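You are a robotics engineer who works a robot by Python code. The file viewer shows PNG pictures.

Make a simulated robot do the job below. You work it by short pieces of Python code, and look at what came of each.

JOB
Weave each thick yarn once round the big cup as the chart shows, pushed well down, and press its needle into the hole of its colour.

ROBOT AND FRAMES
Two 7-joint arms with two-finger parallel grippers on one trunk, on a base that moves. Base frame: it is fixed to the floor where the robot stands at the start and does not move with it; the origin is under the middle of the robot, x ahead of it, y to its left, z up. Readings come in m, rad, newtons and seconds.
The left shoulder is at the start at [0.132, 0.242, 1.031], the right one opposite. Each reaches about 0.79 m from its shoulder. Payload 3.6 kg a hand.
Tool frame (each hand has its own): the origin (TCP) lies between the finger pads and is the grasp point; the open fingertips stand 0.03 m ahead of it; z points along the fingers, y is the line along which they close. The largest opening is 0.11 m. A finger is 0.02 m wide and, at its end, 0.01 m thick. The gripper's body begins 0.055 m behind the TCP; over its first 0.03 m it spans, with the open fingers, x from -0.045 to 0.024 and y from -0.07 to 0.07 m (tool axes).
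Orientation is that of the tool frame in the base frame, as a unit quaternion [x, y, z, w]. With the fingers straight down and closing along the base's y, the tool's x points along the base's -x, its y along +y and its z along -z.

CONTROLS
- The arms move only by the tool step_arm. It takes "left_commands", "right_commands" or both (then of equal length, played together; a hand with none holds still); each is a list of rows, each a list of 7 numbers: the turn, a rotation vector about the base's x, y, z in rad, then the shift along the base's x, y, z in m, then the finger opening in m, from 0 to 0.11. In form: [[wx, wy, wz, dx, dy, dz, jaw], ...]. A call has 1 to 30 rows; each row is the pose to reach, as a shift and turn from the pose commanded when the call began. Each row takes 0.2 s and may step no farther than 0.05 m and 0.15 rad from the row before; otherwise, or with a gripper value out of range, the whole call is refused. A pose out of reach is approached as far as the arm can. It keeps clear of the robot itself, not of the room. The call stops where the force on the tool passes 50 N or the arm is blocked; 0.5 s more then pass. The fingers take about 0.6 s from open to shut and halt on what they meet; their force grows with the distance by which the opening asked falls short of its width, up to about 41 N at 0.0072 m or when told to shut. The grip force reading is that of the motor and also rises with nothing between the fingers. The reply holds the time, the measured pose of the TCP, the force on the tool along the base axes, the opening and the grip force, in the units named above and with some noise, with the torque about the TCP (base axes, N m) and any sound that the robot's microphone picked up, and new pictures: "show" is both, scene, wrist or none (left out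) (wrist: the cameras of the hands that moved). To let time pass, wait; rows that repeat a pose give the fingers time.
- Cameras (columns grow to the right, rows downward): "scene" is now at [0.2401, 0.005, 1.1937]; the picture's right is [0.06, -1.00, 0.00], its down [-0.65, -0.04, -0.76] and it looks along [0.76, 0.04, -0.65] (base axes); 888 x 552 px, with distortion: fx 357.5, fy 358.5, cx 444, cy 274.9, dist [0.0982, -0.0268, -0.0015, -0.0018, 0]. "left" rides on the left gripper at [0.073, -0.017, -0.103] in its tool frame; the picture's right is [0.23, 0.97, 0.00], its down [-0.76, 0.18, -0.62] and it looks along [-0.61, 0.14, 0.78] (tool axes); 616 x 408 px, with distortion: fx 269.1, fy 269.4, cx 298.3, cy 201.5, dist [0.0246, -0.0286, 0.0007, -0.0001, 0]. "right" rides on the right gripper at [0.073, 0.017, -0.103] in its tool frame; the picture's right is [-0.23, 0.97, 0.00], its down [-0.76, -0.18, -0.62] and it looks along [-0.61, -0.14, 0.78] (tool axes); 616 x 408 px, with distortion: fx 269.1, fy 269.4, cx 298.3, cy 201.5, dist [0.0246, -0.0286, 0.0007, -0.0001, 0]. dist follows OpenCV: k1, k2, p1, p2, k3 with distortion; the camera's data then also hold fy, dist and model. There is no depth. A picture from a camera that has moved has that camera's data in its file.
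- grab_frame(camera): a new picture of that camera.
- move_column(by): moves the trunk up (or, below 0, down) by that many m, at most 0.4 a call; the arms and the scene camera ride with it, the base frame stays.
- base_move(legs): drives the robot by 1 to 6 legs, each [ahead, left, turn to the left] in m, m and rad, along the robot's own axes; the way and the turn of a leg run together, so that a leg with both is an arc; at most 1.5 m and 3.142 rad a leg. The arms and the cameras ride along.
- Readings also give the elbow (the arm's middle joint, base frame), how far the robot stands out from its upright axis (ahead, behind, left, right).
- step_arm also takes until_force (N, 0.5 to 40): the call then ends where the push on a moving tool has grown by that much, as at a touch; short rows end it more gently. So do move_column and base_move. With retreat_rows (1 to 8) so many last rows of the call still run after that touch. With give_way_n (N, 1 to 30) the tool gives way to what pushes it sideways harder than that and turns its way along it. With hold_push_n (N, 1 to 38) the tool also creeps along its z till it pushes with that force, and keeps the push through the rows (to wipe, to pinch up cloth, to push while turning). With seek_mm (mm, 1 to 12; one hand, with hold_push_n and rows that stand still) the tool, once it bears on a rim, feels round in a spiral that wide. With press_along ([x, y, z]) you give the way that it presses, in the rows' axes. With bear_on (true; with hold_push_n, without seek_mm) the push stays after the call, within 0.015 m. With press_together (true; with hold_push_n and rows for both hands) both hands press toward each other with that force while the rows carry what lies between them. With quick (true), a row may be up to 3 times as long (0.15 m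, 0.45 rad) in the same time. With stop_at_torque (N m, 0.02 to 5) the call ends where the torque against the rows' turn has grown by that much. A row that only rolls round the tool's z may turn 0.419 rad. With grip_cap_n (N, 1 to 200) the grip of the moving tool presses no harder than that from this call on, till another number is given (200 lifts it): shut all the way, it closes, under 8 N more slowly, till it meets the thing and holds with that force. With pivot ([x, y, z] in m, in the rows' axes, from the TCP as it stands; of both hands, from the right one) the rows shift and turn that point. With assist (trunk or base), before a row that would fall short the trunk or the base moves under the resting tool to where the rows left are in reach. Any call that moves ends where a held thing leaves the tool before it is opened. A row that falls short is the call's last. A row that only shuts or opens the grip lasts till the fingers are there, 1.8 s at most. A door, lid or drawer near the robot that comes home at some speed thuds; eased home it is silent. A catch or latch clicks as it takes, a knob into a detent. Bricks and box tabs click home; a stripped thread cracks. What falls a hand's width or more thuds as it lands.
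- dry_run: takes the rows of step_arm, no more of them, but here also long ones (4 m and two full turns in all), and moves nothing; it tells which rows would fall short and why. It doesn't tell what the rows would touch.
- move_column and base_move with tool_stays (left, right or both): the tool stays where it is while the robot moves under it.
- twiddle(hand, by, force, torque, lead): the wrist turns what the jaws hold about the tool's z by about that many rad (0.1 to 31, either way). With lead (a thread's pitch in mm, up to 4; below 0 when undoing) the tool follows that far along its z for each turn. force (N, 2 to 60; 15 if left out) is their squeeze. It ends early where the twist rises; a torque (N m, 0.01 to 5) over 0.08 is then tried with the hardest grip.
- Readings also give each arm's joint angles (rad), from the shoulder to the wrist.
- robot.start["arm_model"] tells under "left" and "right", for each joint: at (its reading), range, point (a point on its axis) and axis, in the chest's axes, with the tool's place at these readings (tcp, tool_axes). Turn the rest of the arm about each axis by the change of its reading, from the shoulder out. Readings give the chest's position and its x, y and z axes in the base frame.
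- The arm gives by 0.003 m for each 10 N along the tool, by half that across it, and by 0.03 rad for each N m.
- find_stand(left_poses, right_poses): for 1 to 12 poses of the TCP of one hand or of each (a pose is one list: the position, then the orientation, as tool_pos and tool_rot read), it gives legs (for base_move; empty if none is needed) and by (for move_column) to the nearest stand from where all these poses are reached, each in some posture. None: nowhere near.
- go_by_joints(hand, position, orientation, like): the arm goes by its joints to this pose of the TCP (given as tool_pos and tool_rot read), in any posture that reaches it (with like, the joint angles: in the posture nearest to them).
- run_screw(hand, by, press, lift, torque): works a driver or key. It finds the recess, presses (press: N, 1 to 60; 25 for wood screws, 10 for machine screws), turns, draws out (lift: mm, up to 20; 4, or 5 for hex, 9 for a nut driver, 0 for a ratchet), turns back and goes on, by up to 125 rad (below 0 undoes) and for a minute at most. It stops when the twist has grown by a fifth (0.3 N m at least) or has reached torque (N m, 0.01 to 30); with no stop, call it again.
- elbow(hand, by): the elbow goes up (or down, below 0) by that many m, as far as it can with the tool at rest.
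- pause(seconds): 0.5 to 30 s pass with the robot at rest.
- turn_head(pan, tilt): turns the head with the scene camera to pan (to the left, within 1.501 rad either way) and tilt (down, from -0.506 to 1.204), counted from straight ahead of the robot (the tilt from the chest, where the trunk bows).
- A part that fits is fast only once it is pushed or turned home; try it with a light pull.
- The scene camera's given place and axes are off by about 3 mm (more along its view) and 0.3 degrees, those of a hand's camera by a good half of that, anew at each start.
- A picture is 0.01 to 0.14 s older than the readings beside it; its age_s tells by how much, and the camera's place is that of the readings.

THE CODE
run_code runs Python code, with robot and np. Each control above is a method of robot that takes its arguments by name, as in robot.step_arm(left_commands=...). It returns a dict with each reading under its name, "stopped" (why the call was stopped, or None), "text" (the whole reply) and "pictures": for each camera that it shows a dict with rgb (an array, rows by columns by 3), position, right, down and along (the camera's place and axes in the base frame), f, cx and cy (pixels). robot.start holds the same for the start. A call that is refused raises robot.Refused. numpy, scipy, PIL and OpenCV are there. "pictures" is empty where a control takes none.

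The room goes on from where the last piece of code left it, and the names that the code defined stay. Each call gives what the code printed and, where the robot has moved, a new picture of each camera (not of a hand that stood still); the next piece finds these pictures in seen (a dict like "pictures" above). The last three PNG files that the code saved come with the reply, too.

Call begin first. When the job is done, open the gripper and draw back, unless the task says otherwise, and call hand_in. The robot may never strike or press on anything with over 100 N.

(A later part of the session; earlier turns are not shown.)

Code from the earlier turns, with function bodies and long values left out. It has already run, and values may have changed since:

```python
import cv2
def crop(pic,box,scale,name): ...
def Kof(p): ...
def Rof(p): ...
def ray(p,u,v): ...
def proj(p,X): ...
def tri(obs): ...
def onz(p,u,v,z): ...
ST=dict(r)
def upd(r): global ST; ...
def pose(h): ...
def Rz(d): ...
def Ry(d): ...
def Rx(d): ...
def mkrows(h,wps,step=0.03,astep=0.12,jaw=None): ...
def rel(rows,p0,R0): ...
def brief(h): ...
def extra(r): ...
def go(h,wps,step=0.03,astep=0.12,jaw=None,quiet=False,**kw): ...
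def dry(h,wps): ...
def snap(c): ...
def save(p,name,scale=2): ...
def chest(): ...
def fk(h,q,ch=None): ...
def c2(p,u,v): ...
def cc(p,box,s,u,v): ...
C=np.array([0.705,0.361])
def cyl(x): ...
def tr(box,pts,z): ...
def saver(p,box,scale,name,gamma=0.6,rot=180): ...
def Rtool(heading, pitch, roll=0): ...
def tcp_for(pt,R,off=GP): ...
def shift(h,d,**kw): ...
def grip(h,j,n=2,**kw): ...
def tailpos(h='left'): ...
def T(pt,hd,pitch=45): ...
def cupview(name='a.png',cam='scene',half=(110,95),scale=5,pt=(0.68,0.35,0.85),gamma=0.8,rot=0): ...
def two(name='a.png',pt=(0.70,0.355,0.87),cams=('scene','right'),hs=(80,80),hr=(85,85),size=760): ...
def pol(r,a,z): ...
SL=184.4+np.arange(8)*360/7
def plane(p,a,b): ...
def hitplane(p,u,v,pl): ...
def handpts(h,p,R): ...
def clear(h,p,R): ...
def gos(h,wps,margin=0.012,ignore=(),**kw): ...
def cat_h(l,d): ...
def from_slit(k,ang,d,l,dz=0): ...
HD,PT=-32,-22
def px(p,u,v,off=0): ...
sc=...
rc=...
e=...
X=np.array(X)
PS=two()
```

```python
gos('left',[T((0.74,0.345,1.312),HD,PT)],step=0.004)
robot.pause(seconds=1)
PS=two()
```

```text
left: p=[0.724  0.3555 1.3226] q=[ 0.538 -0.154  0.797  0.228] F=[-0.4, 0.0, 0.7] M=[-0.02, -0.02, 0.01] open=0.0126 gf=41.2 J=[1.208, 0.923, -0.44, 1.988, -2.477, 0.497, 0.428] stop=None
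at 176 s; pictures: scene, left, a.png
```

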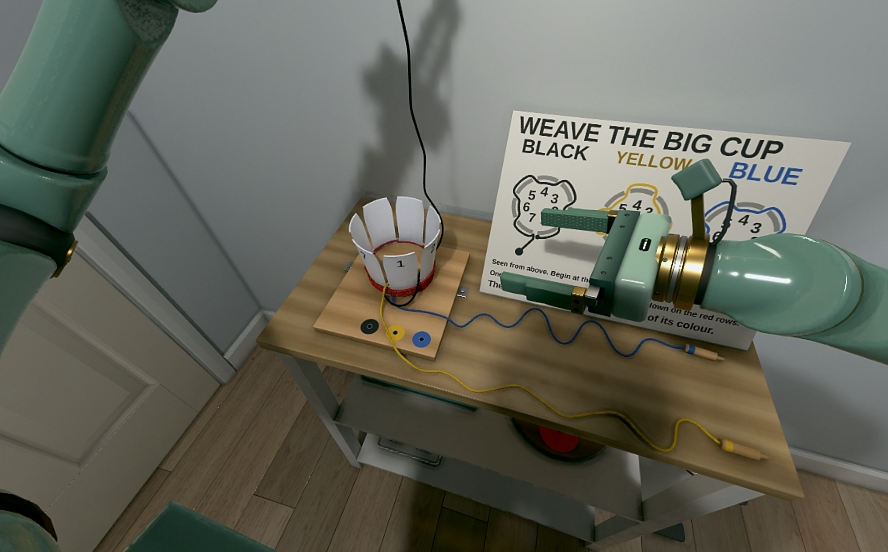

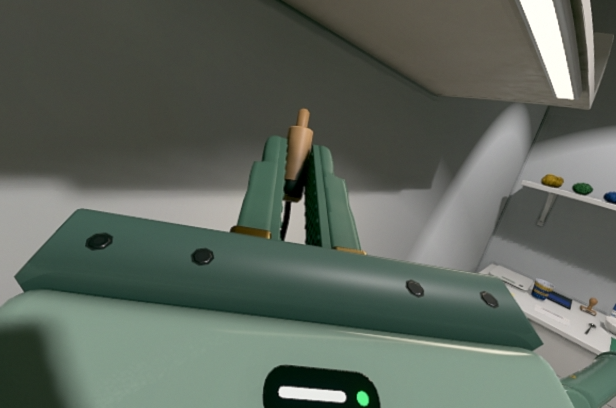

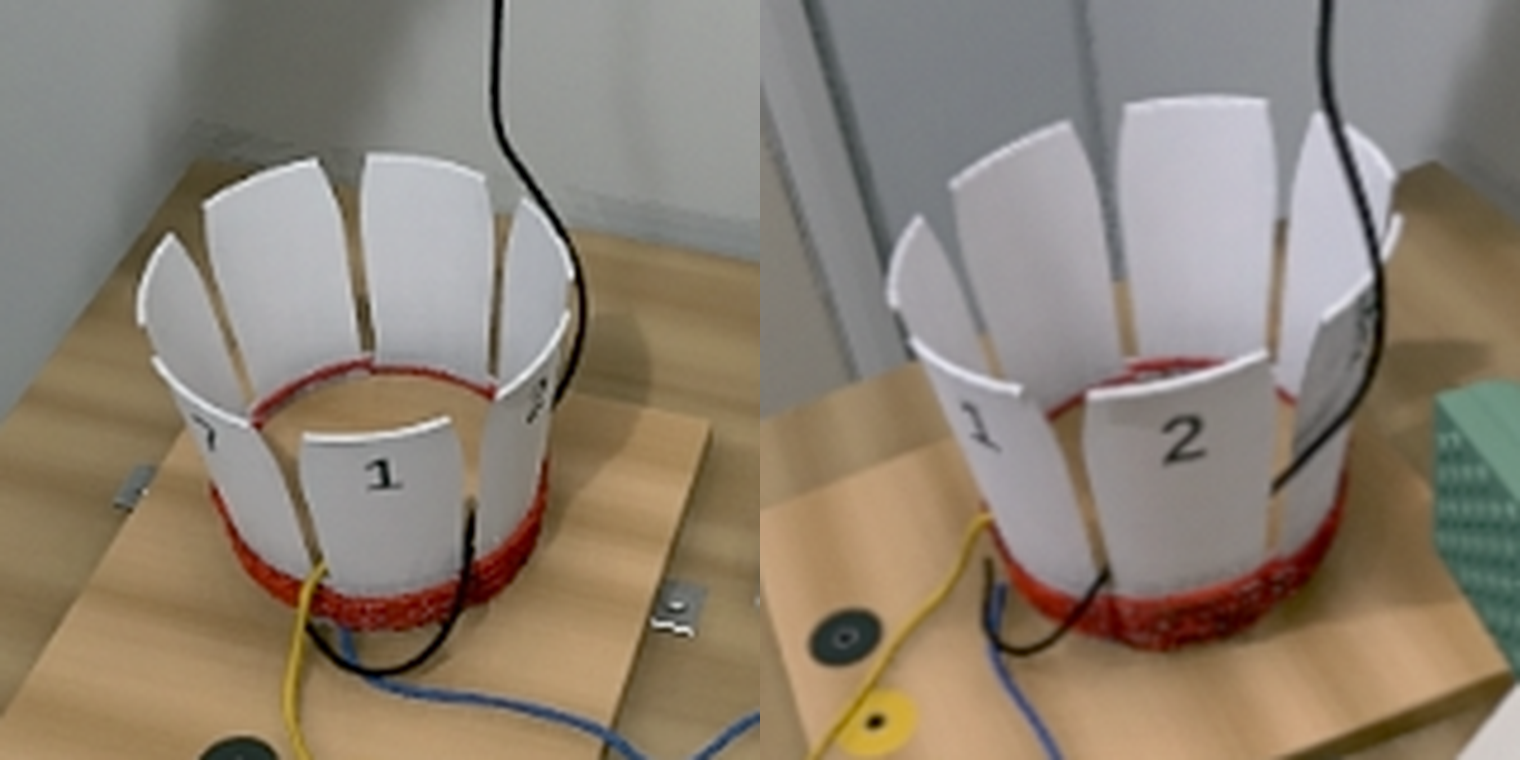

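```python
gos('left',[T((0.70,0.375,1.308),HD,PT),T((0.69,0.41,1.295),HD,PT)],step=0.004)
robot.pause(seconds=1)
PS=two()
```

```text
left: p=[0.6741 0.4201 1.3073] q=[ 0.538 -0.153  0.797  0.228] F=[0.7, -0.3, -1.0] M=[0.02, -0.01, -0.02] open=0.0126 gf=41.2 J=[0.915, 1.267, -0.243, 2.094, -2.231, 0.232, 0.534] stop=None
at 183 s; pictures: scene, left, a.png
```

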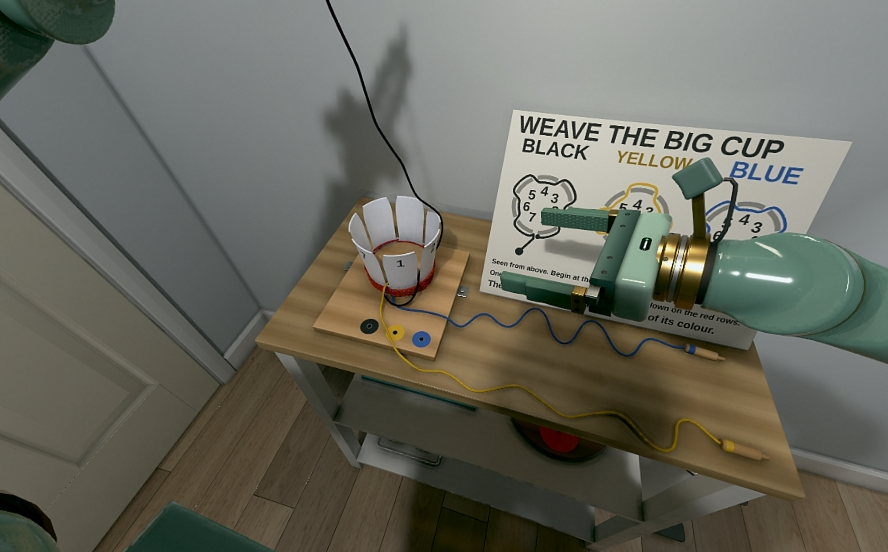

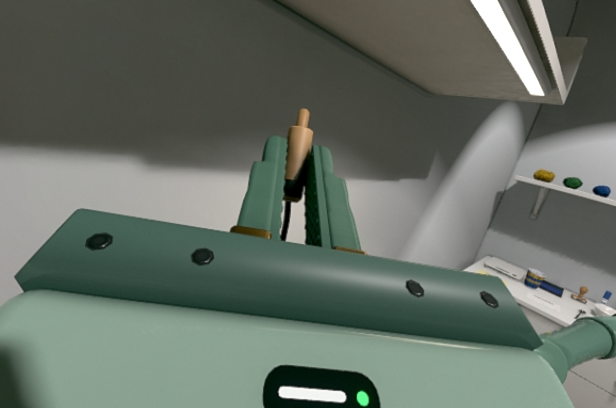

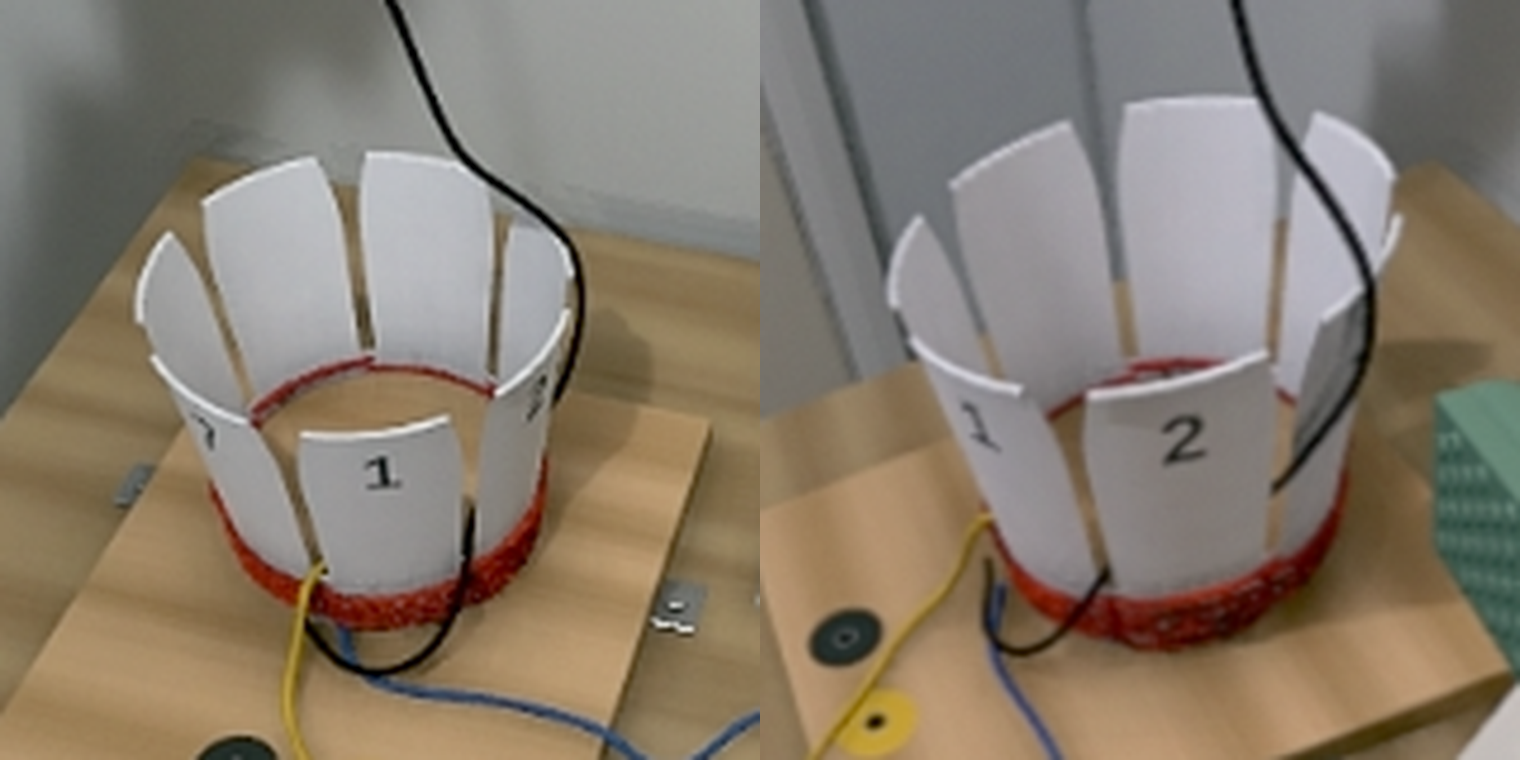

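```python
gos('left',[T((0.76,0.43,1.285),HD,PT)],step=0.004)
robot.pause(seconds=1)
PS=two()
```

```text
left: p=[0.7428 0.439  1.2967] q=[ 0.538 -0.153  0.797  0.228] F=[-0.5, -0.1, 0.1] M=[0.01, -0.02, -0.03] open=0.0126 gf=41.5 J=[1.62, 1.293, -1.127, 1.81, -1.958, -0.099, 0.489] stop=None
at 188 s; pictures: scene, left, a.png
```

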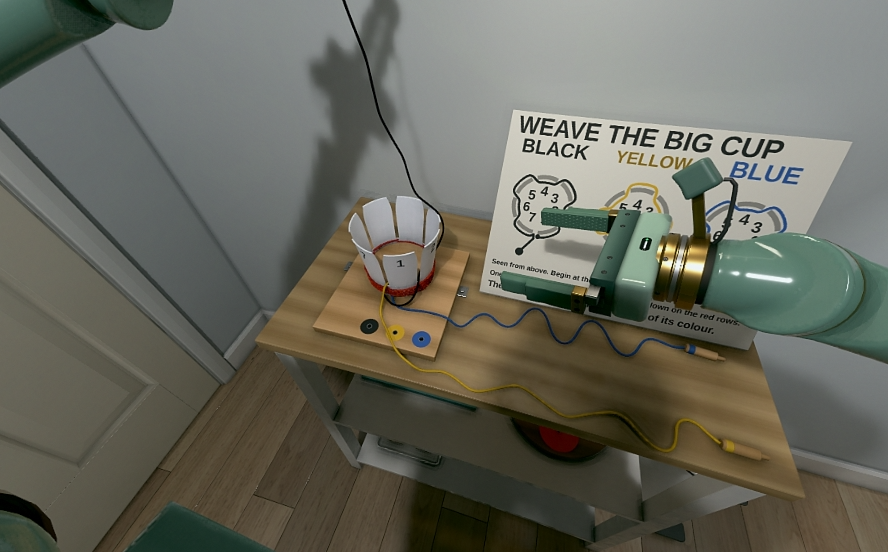

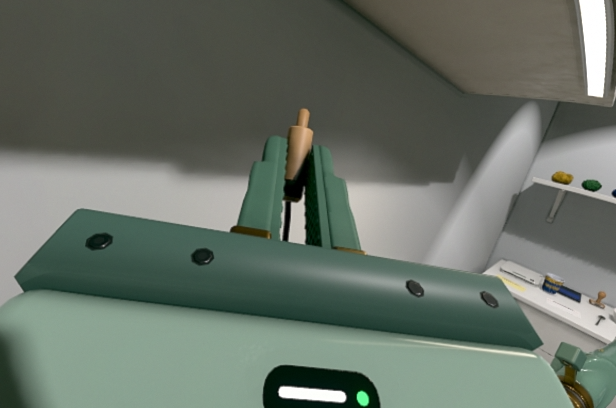

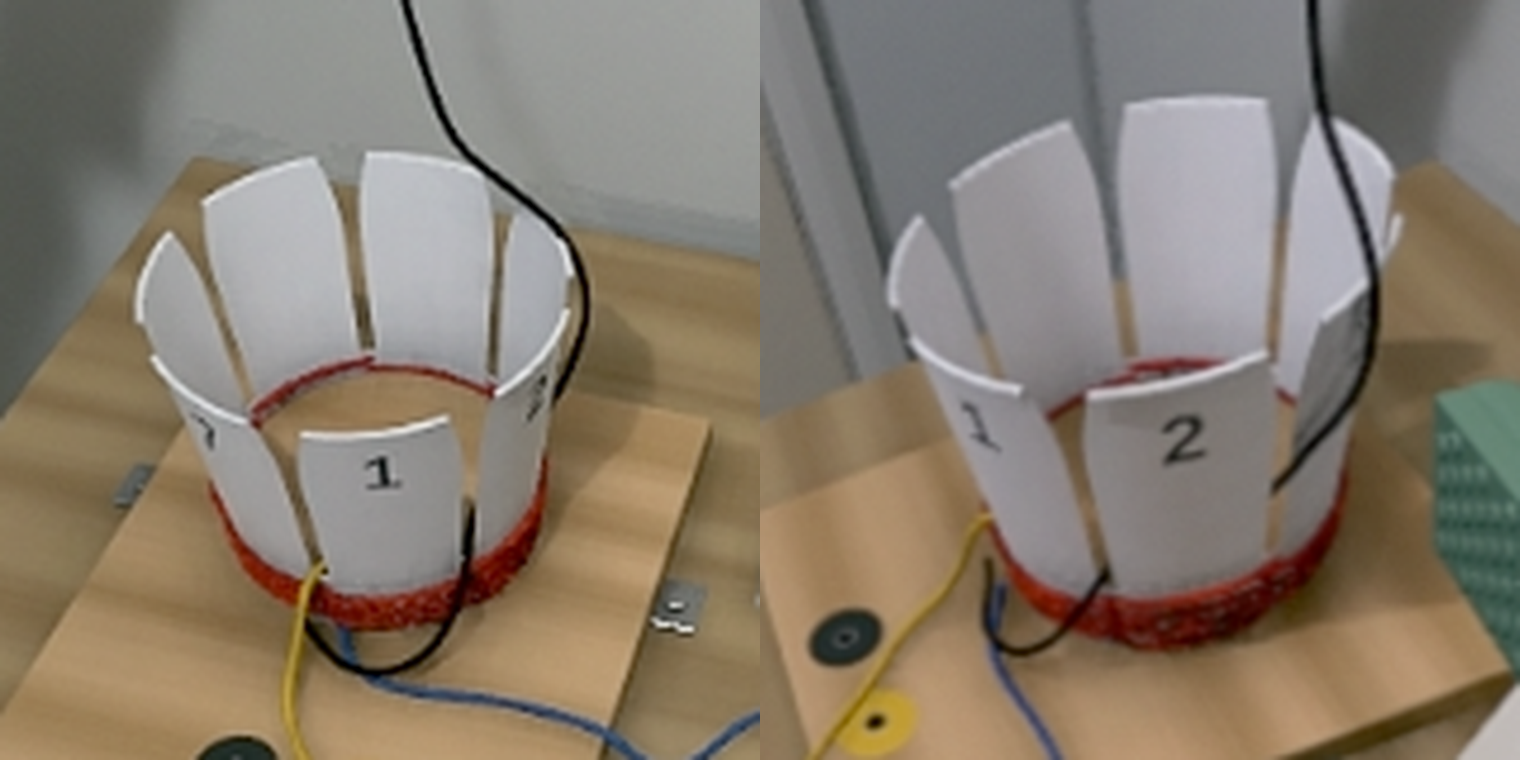

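```python
def mask(p,col):
    im=p['rgb'].astype(np.float32);r,g,b=im[...,0],im[...,1],im[...,2];s=r+g+b+1
    if col=='K':
        v=im.max(2);m=np.clip((cv2.medianBlur(p['rgb'].max(2),11).astype(np.float32)-v)/60,0,1)*np.clip((110-v)/50,0,1)
    elif col=='Y': m=np.clip(((np.minimum(r,g)-b)/s-0.16)/0.08,0,1)
    else: m=np.clip(((b-r)/s-0.06)/0.10,0,1)
    return cv2.GaussianBlur(m.astype(np.float32),(0,0),1.0)
def recon(PS,col,zs=(0.86,0.88,0.90,0.915,0.93,0.95,0.98,1.02)):
    gx,gy=np.meshgrid(np.arange(-0.14,0.14,0.0015),np.arange(-0.14,0.14,0.0015));ms=[mask(p,col) for p in PS]
    for z in zs:
        X=np.c_[gx.ravel()+C[0],gy.ravel()+C[1],np.full(gx.size,z)];sc=np.ones(len(X))
        for p,m in zip(PS,ms):
            uv=proj(p,X).astype(np.float32).reshape(gx.shape+(2,));sc*=cv2.remap(m,uv[...,0],uv[...,1],cv2.INTER_LINEAR).ravel()
        i=sc.argmax();print(z,X[i,:2],np.round(cyl(X[i])[:2],3),round(sc[i],2))
recon(PS,'K');print(SL%360)
```

```text
0.86 [0.5965 0.299 ] [  0.125 209.745] 0.43
0.88 [0.7285 0.2915] [  0.073 288.682] 0.42
0.9 [0.7465 0.296 ] [  0.077 302.557] 0.55
0.915 [0.7525 0.308 ] [  0.071 311.868] 0.51
0.93 [0.754 0.332] [  0.057 329.381] 0.45
0.95 [0.754 0.35 ] [  0.05  347.347] 0.46
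0.98 [0.7555 0.3575] [  0.051 356.035] 0.5
1.02 [0.6295 0.2585] [  0.127 233.625] 0.33
[184.4    235.8286 287.2571 338.6857  30.1143  81.5429 132.9714 184.4   ]
at 188 s; pictures: none, as the robot has not moved
```

```python
def step(pt,col,zs=(0.87,0.895,0.915,0.94,0.98),st=0.004,wait=1.0):
    global PS
    r=gos('left',[T(pt,HD,PT)],step=st,quiet=True)
    upd(robot.pause(seconds=wait));PS=two();print('tail',tailpos(),'F',ST['left_ft_force'],'J',ST['left_joint angles']);recon(PS,col,zs)
step((0.83,0.39,1.285),'K')
```

```text
tail [0.8297 0.3907 1.2857] F [-0.6, 1.0, 0.4] J [1.744, 1.045, -1.272, 1.555, -2.009, -0.133, 0.511]
0.87 [0.727 0.296] [  0.069 288.699] 0.47
0.895 [0.6925 0.2855] [  0.077 260.599] 0.31
0.915 [0.7735 0.3335] [  0.074 338.127] 0.49
0.94 [0.7795 0.3455] [  0.076 348.247] 0.46
0.98 [0.7915 0.3485] [  0.087 351.777] 0.46
at 194 s; pictures: scene, left, a.png
```

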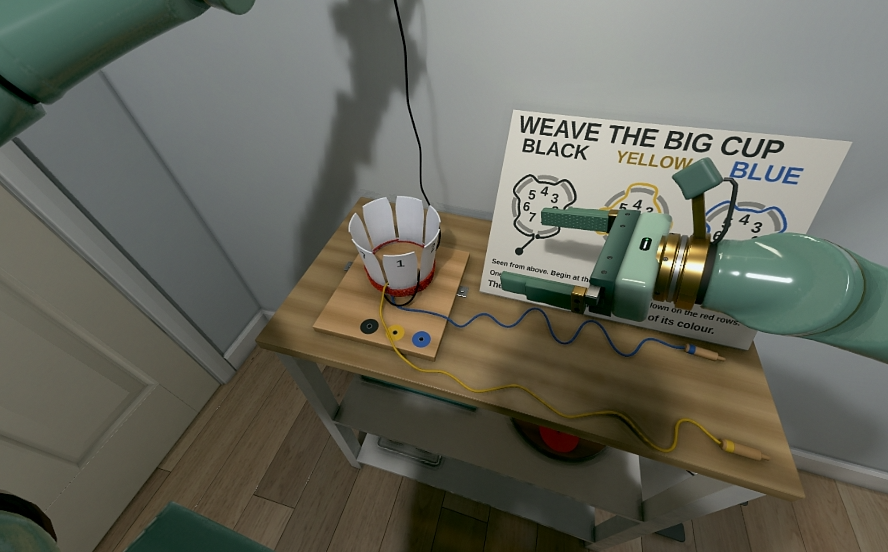

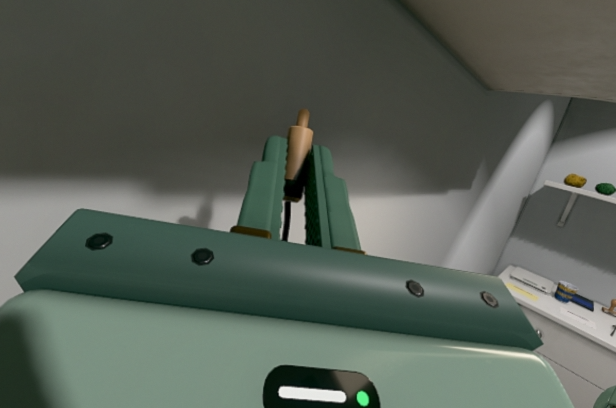

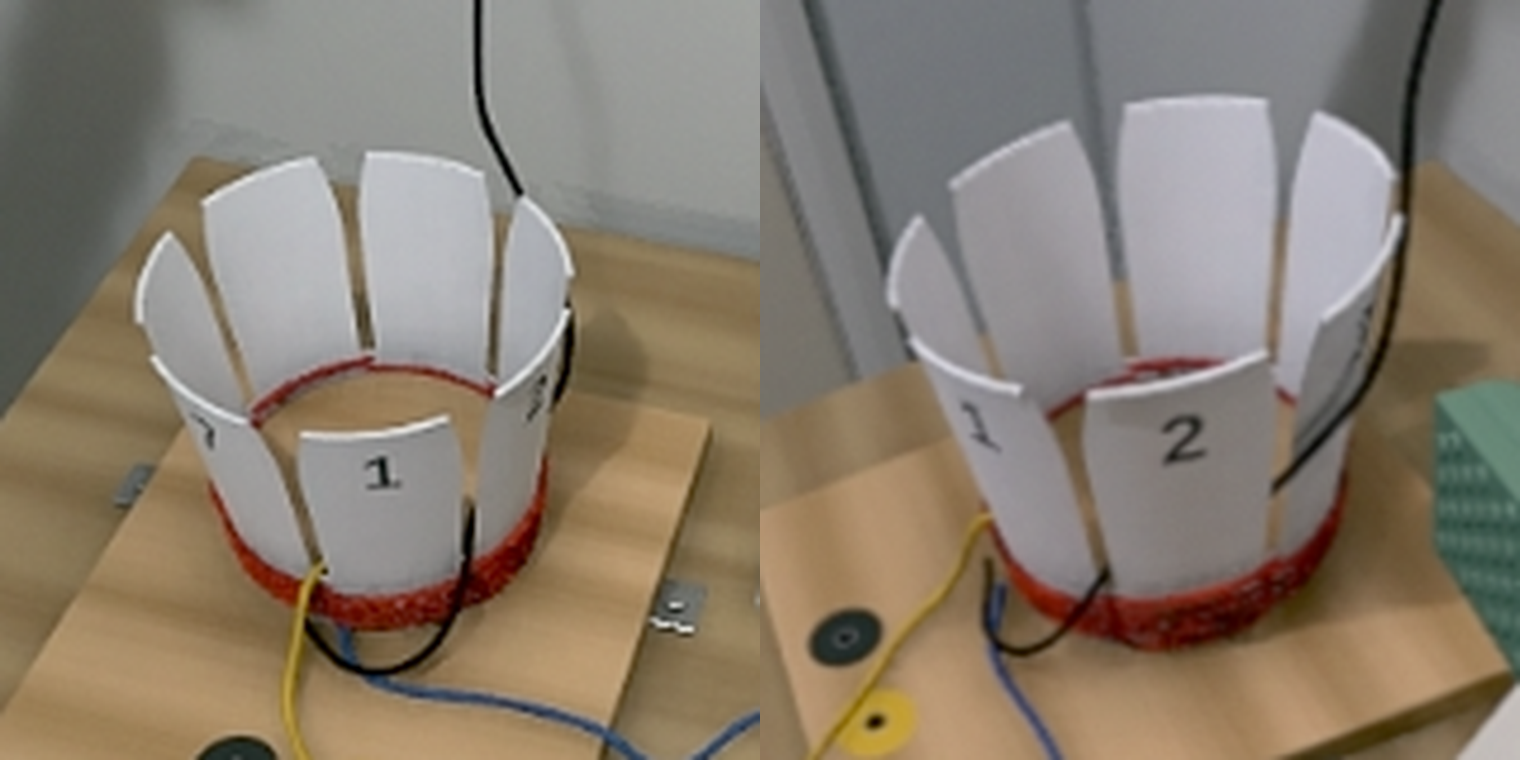

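```python
step((0.78,0.40,1.297),'K')
```

```text
tail [0.7803 0.3996 1.2961] F [-0.1, 0.2, -0.5] J [1.518, 1.147, -0.949, 1.756, -1.983, 0.026, 0.363]
0.87 [0.727 0.296] [  0.069 288.699] 0.49
0.895 [0.6925 0.2855] [  0.077 260.599] 0.31
0.915 [0.769  0.3245] [  0.074 330.303] 0.44
0.94 [0.769  0.3395] [  0.068 341.431] 0.47
0.98 [0.772 0.347] [  0.068 348.198] 0.46
at 198 s; pictures: scene, left, a.png
```

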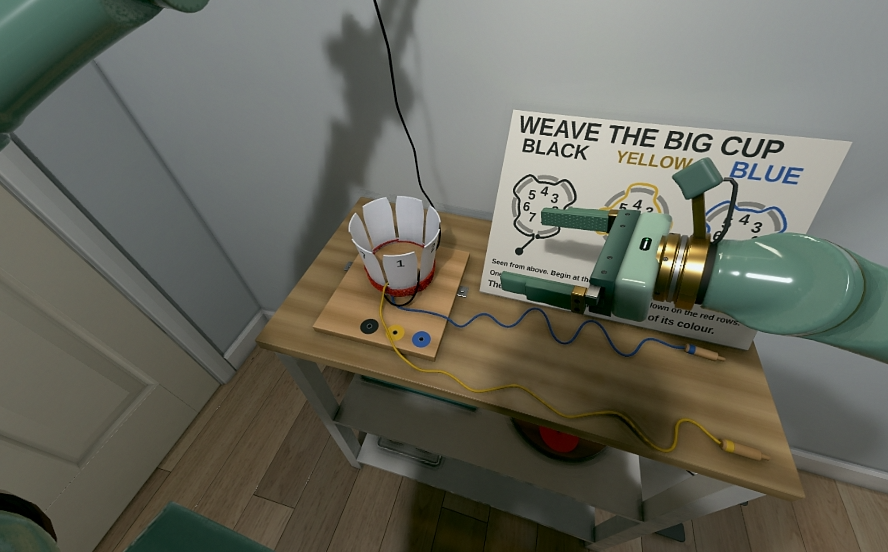

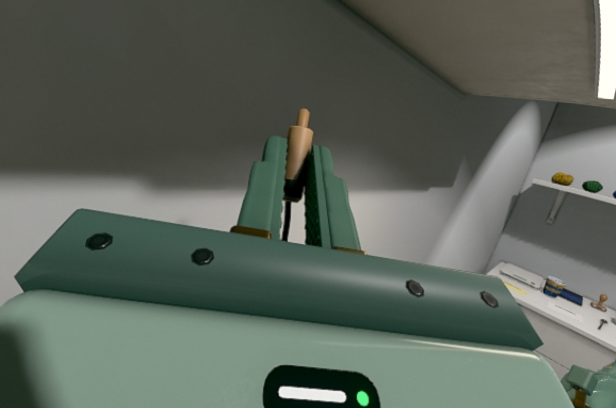

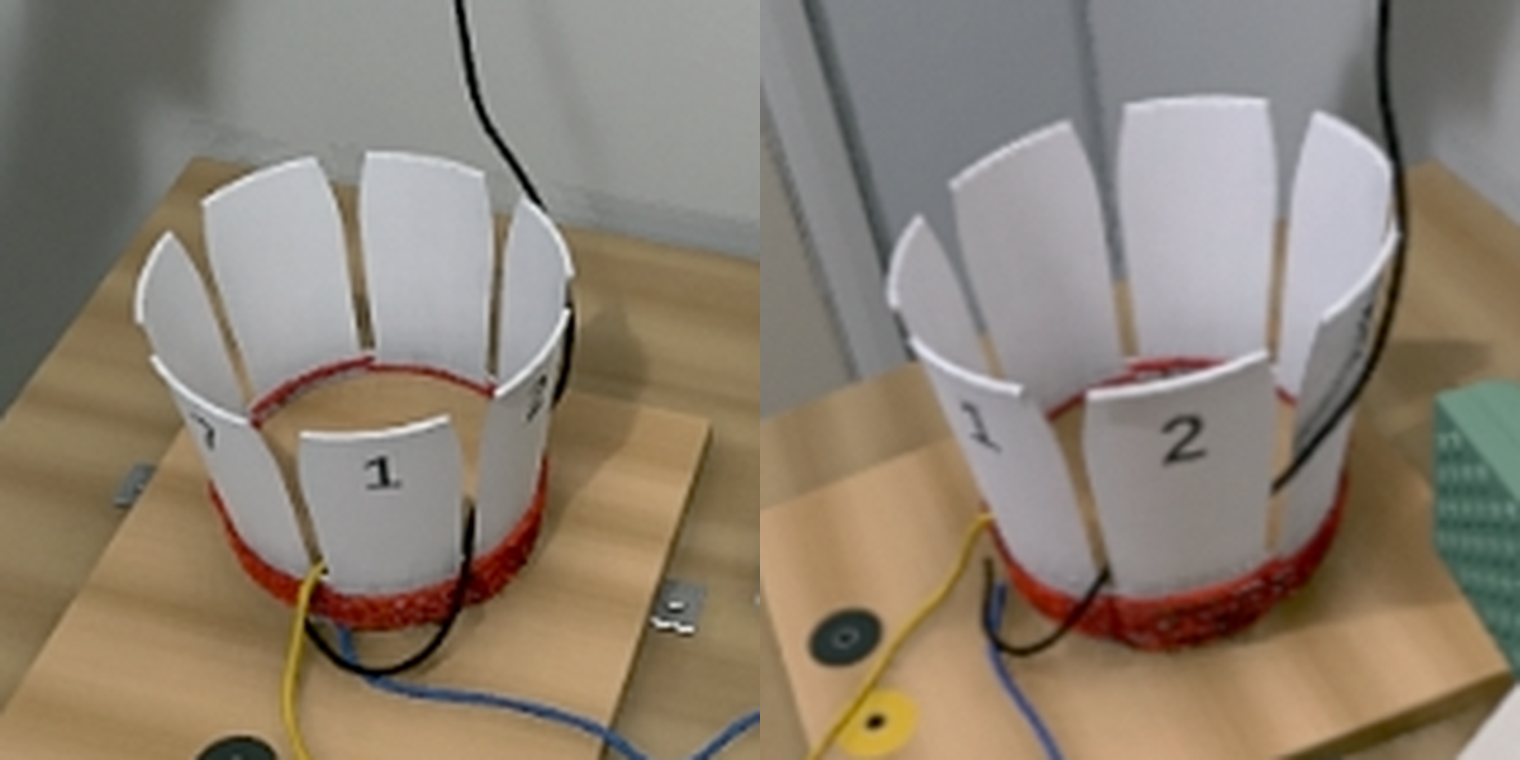

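```python
step((0.785,0.41,1.278),'K')
step((0.745,0.41,1.275),'K')
```

```text
tail [0.7864 0.4106 1.2777] F [-1.2, 0.2, 0.9] J [1.566, 1.185, -1.068, 1.742, -1.958, -0.058, 0.401]
0.87 [0.5965 0.2915] [  0.129 212.642] 0.48
0.895 [0.7735 0.3365] [  0.073 340.32 ] 0.4
0.915 [0.772 0.35 ] [  0.068 350.676] 0.4
0.94 [0.772 0.359] [  0.067 358.29 ] 0.43
0.98 [0.7795 0.365 ] [0.075 3.073] 0.46
tail [0.7443 0.4101 1.2757] F [-0.1, 0.4, -0.4] J [1.157, 1.201, -0.588, 1.911, -2.124, 0.089, 0.421]
0.87 [0.5965 0.2915] [  0.129 212.642] 0.51
0.895 [0.7735 0.3365] [  0.073 340.32 ] 0.46
0.915 [0.7675 0.353 ] [  0.063 352.706] 0.33
0.94 [0.7615 0.359 ] [  0.057 357.973] 0.47
0.98 [0.7645 0.368 ] [0.06 6.71] 0.51
at 205 s; pictures: scene, left, a.png
```

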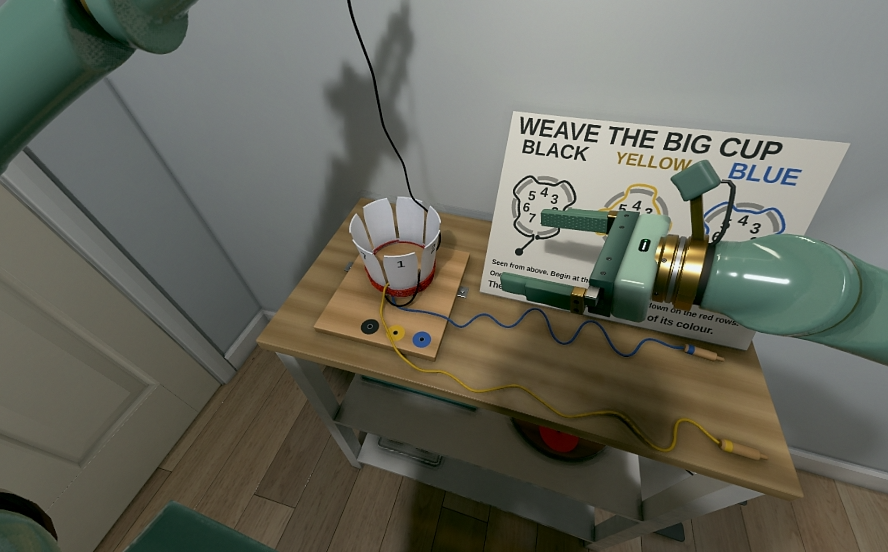

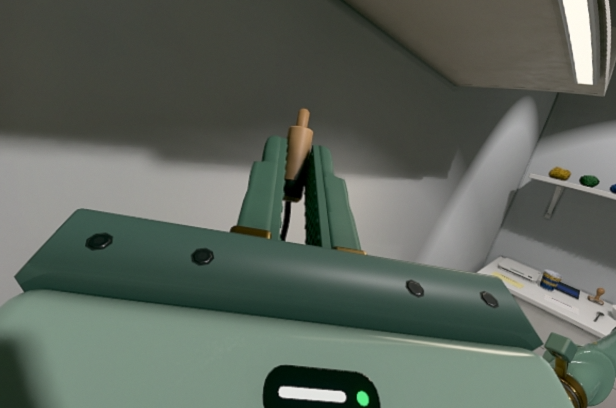

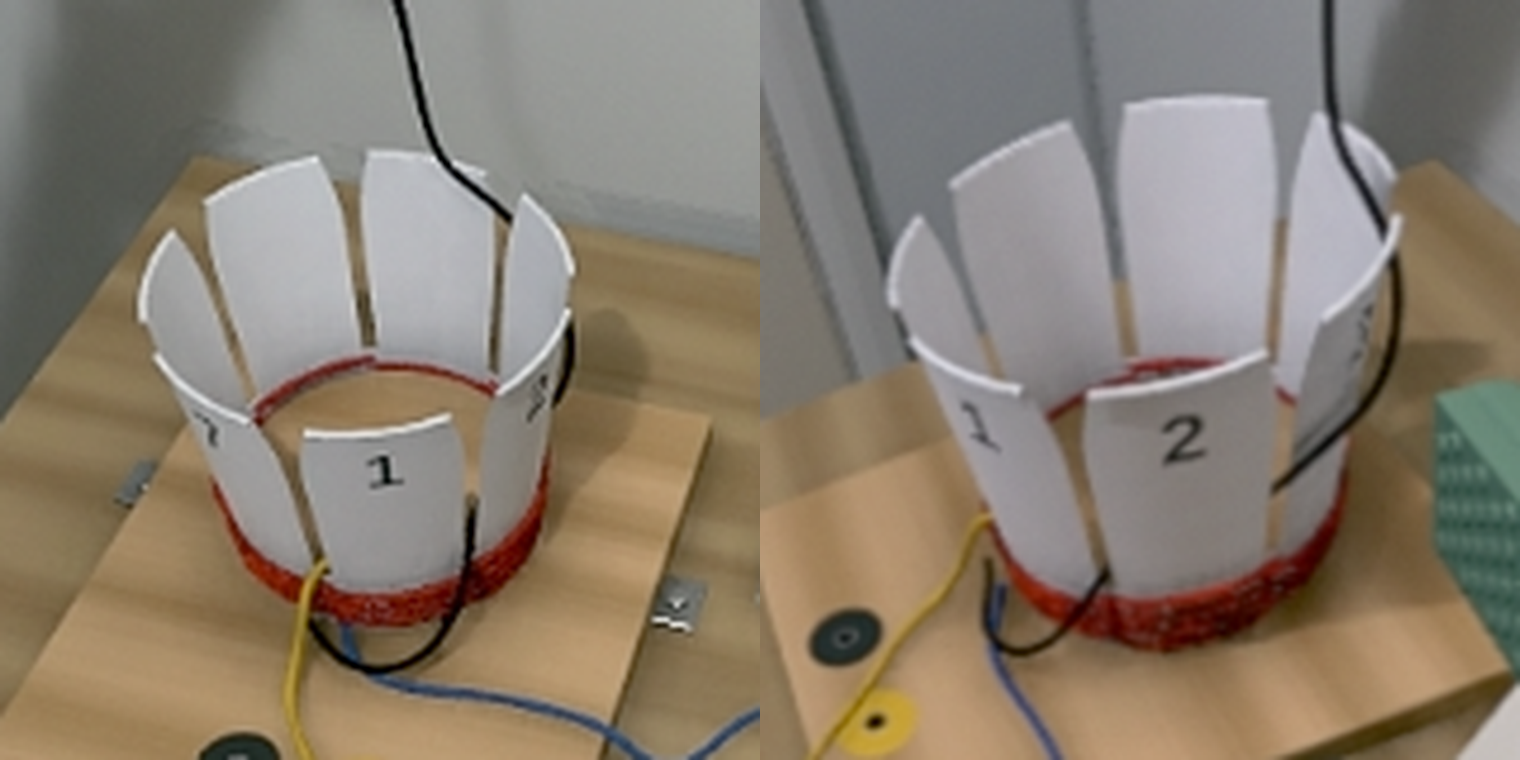

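```python
HD,PT=-15,5
gos('left',[T((0.745,0.43,1.268),-25,-5),T((0.75,0.47,1.245),HD,PT)],step=0.004,astep=0.03)
step((0.765,0.50,1.215),'K')
```

```text
left: p=[0.7383 0.4739 1.2635] q=[ 0.731 -0.094  0.671  0.089] F=[-0.6, -0.6, 1.1] M=[0.0, -0.02, 0.0] open=0.0126 gf=40.7 J=[1.464, 1.288, -0.761, 1.911, -2.255, 0.812, 0.286] stop=None
tail [0.7657 0.5008 1.216 ] F [0.2, 0.0, -0.6] J [1.377, 1.318, -0.766, 1.831, -2.138, 0.66, 0.209]
0.87 [0.7255 0.2945] [  0.07  287.133] 0.49
0.895 [0.766  0.3755] [ 0.063 13.371] 0.4
0.915 [0.7645 0.3905] [ 0.066 26.372] 0.5
0.94 [0.775 0.419] [ 0.091 39.644] 0.48
0.98 [0.6295 0.278 ] [  0.112 227.709] 0.27
at 214 s; pictures: scene, left, a.png
```

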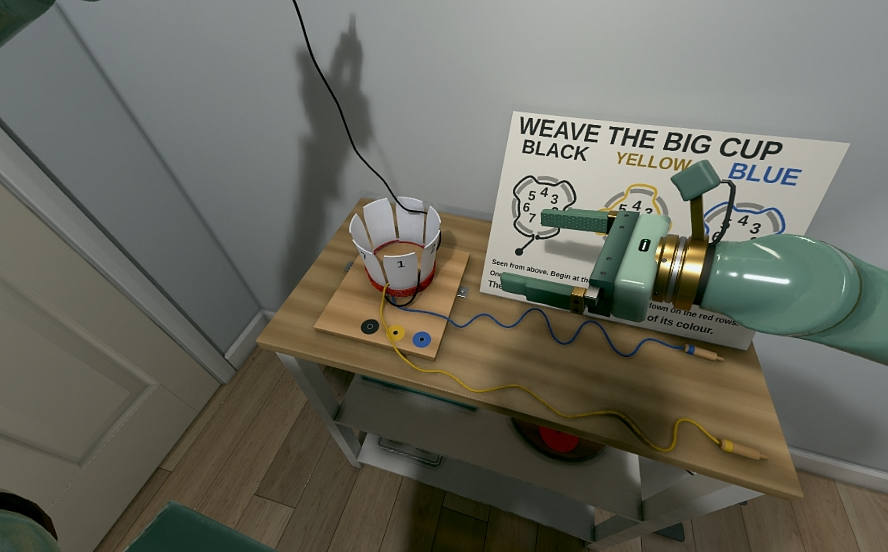

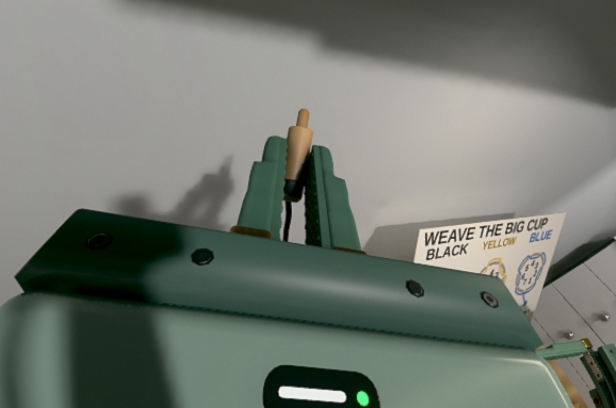

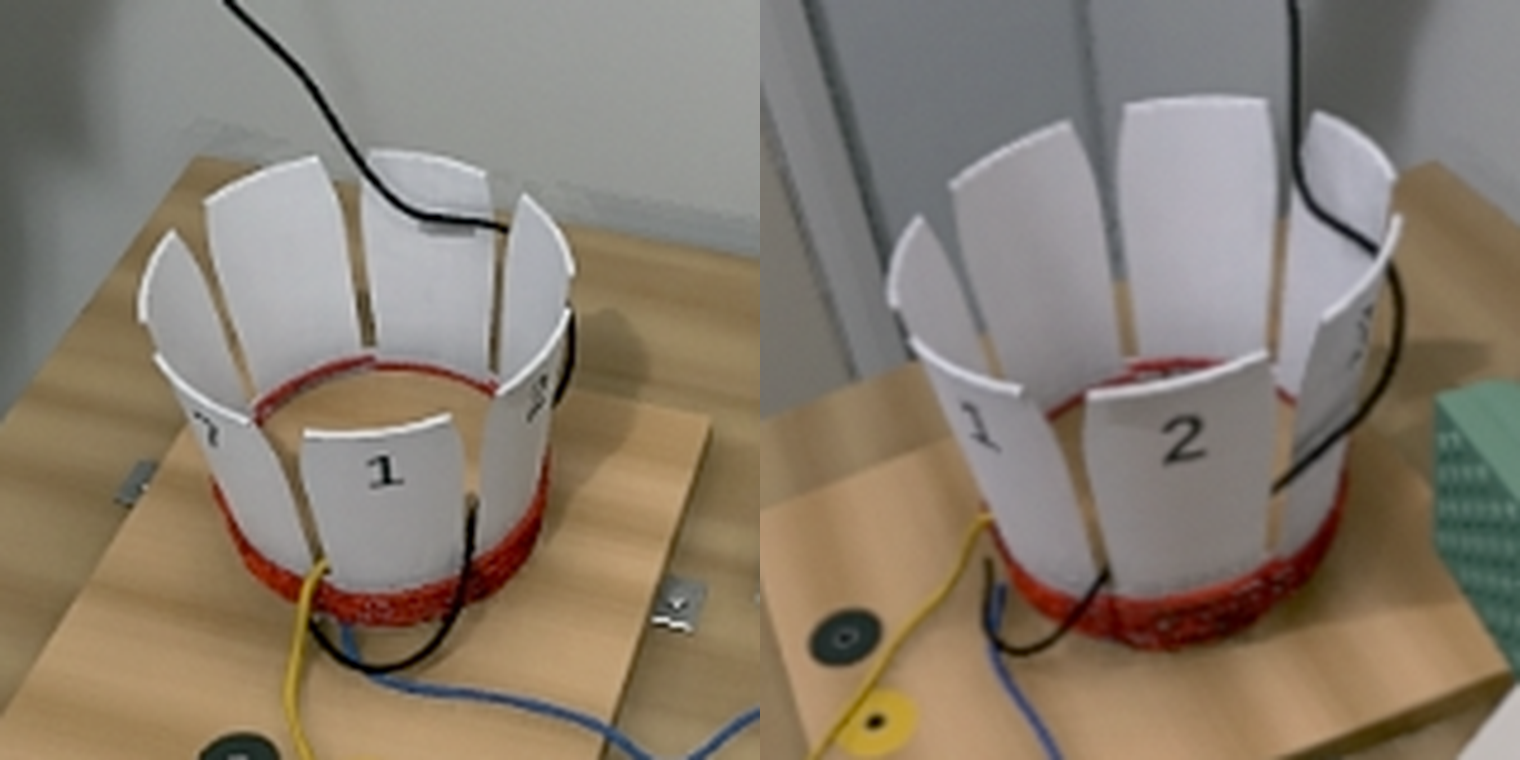

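```python
HD,PT=10,30
gos('left',[T((0.775,0.57,1.14),-5,15),T((0.775,0.64,1.03),HD,PT)],step=0.008,astep=0.04)
step((0.775,0.68,0.93),'K',st=0.008,zs=(0.85,0.87,0.89))
```

```text
left: p=[0.771  0.6381 1.0522] q=[ 0.864  0.071  0.497 -0.041] F=[-0.3, 0.5, 0.0] M=[0.0, 0.01, -0.03] open=0.0126 gf=41.3 J=[1.272, 1.321, -0.958, 1.583, -2.409, 0.89, 0.333] stop=None
tail [0.7757 0.6803 0.9305] F [-0.4, -0.1, -1.1] J [1.061, 1.283, -0.972, 1.4, -2.365, 0.559, 0.421]
0.85 [0.595  0.3125] [  0.12  203.793] 0.55
0.87 [0.7855 0.359 ] [  0.081 358.577] 0.54
0.89 [0.772 0.338] [  0.071 341.053] 0.41
at 225 s; pictures: scene, left, a.png
```

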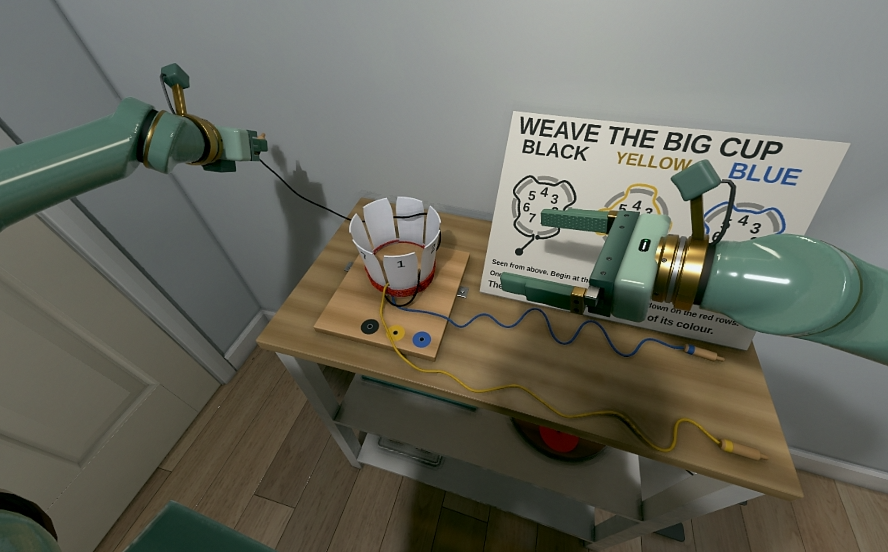

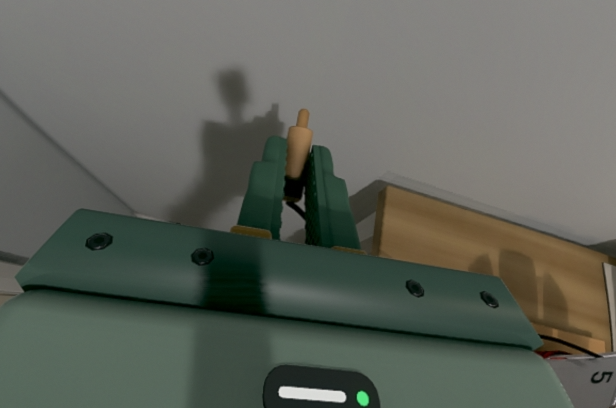

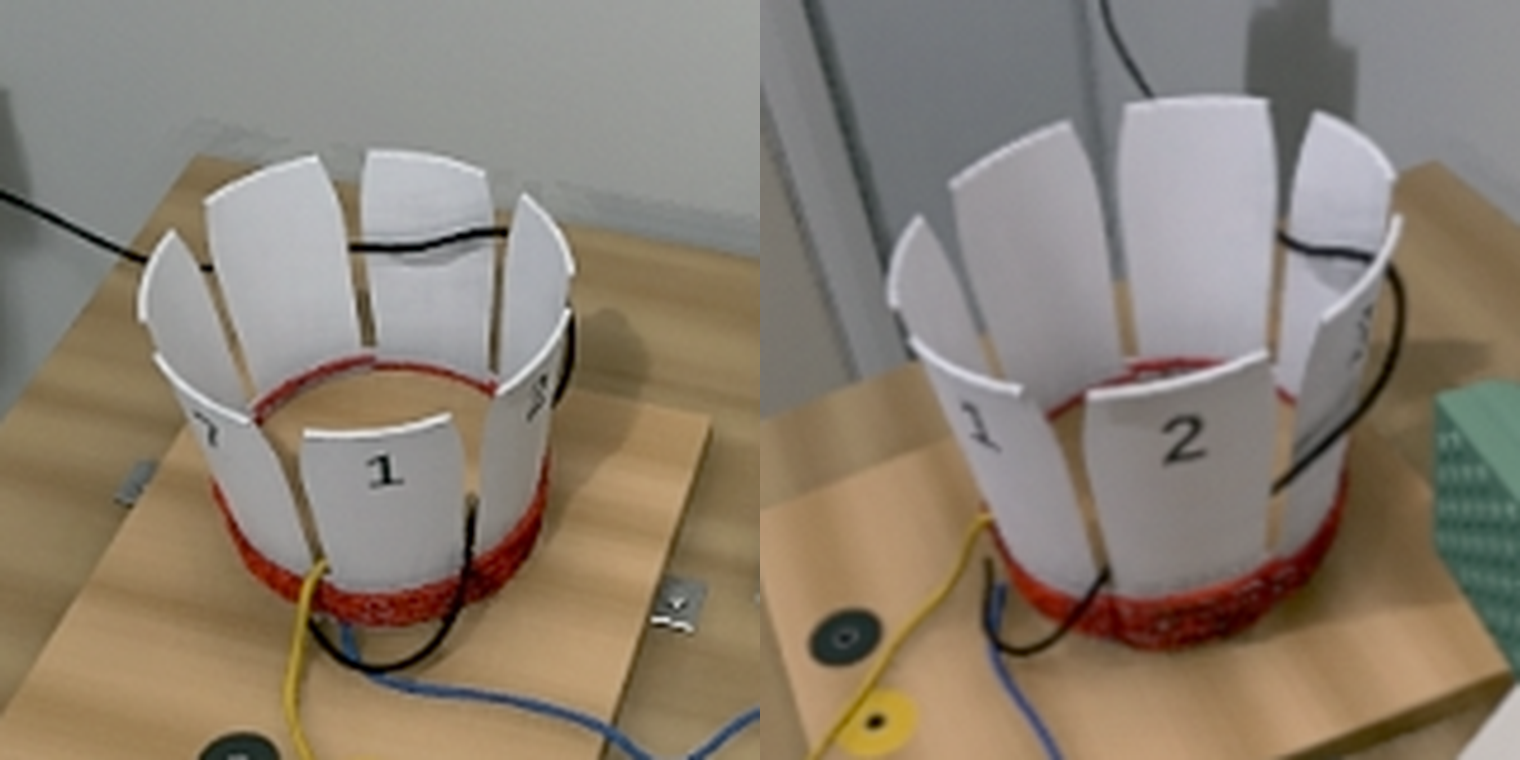

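```python
HD,PT=40,35
gos('left',[T((0.775,0.70,0.83),HD,PT)],step=0.008,astep=0.04)
gos('left',[T((0.775,0.76,0.815),HD,PT)],step=0.004,until_force=2.0)
upd(robot.pause(seconds=1));print(tailpos(),ST['left_ft_force']);PS=two()
```

```text
NOT MOVED: left hand would fall short: row 2 (row 2: joint 5 at its end (1 is at the shoulder); short by 0.041 m and 0.192 rad; another posture of the arm reaches the last pose; with assist the robot looks for a place from which the rows are in reach)
left: p=[0.7745 0.7579 0.8373] q=[ 0.832  0.303  0.437 -0.158] F=[0.4, 0.0, -0.1] M=[0.01, 0.0, -0.01] open=0.0126 gf=40.7 J=[1.101, 1.002, -1.129, 0.927, -2.866, 0.686, 1.007] stop=None
[0.7755 0.7585 0.8149] [0.2, -0.8, 0.4]
at 234 s; pictures: scene, left, a.png
```

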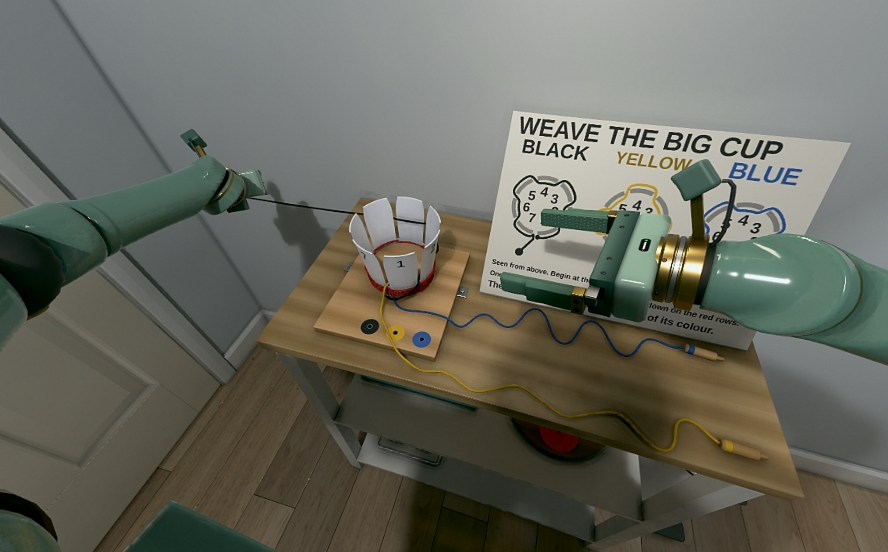

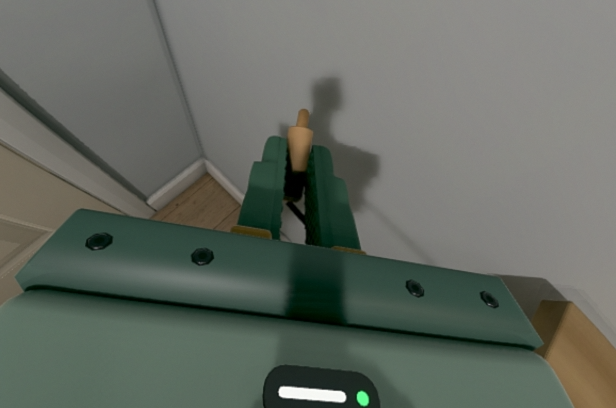

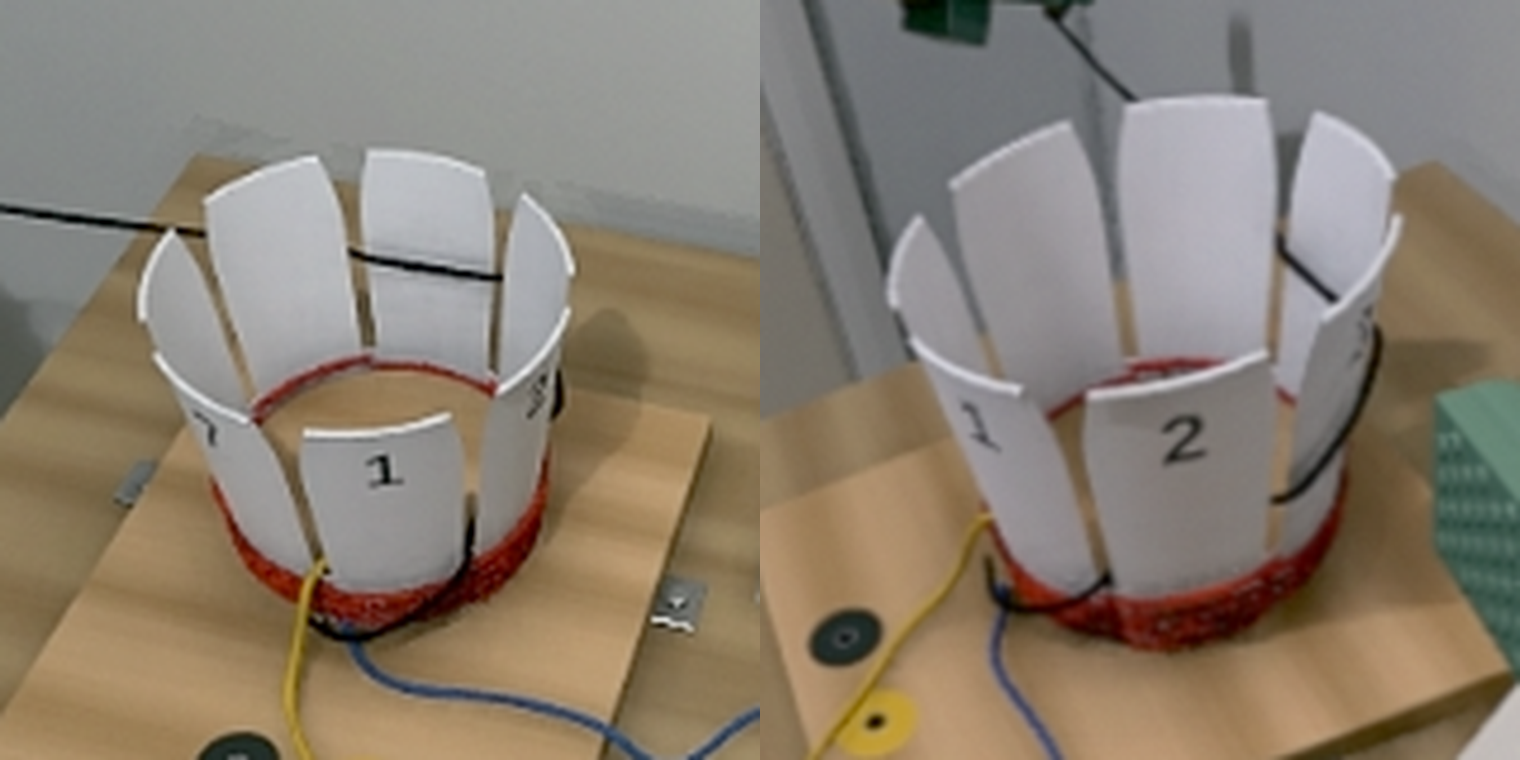

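```python
gos('left',[T((0.772,0.785,0.79),HD,PT+3)],step=0.002,until_force=2.0)
upd(robot.pause(seconds=1.5));print(tailpos(),ST['left_ft_force']);PS=two()
```

```text
NOT MOVED: too near {'table': np.float64(-0.0058)}
[0.7755 0.7585 0.8149] [-0.3, -0.6, 0.3]
at 236 s; pictures: scene, a.png
```

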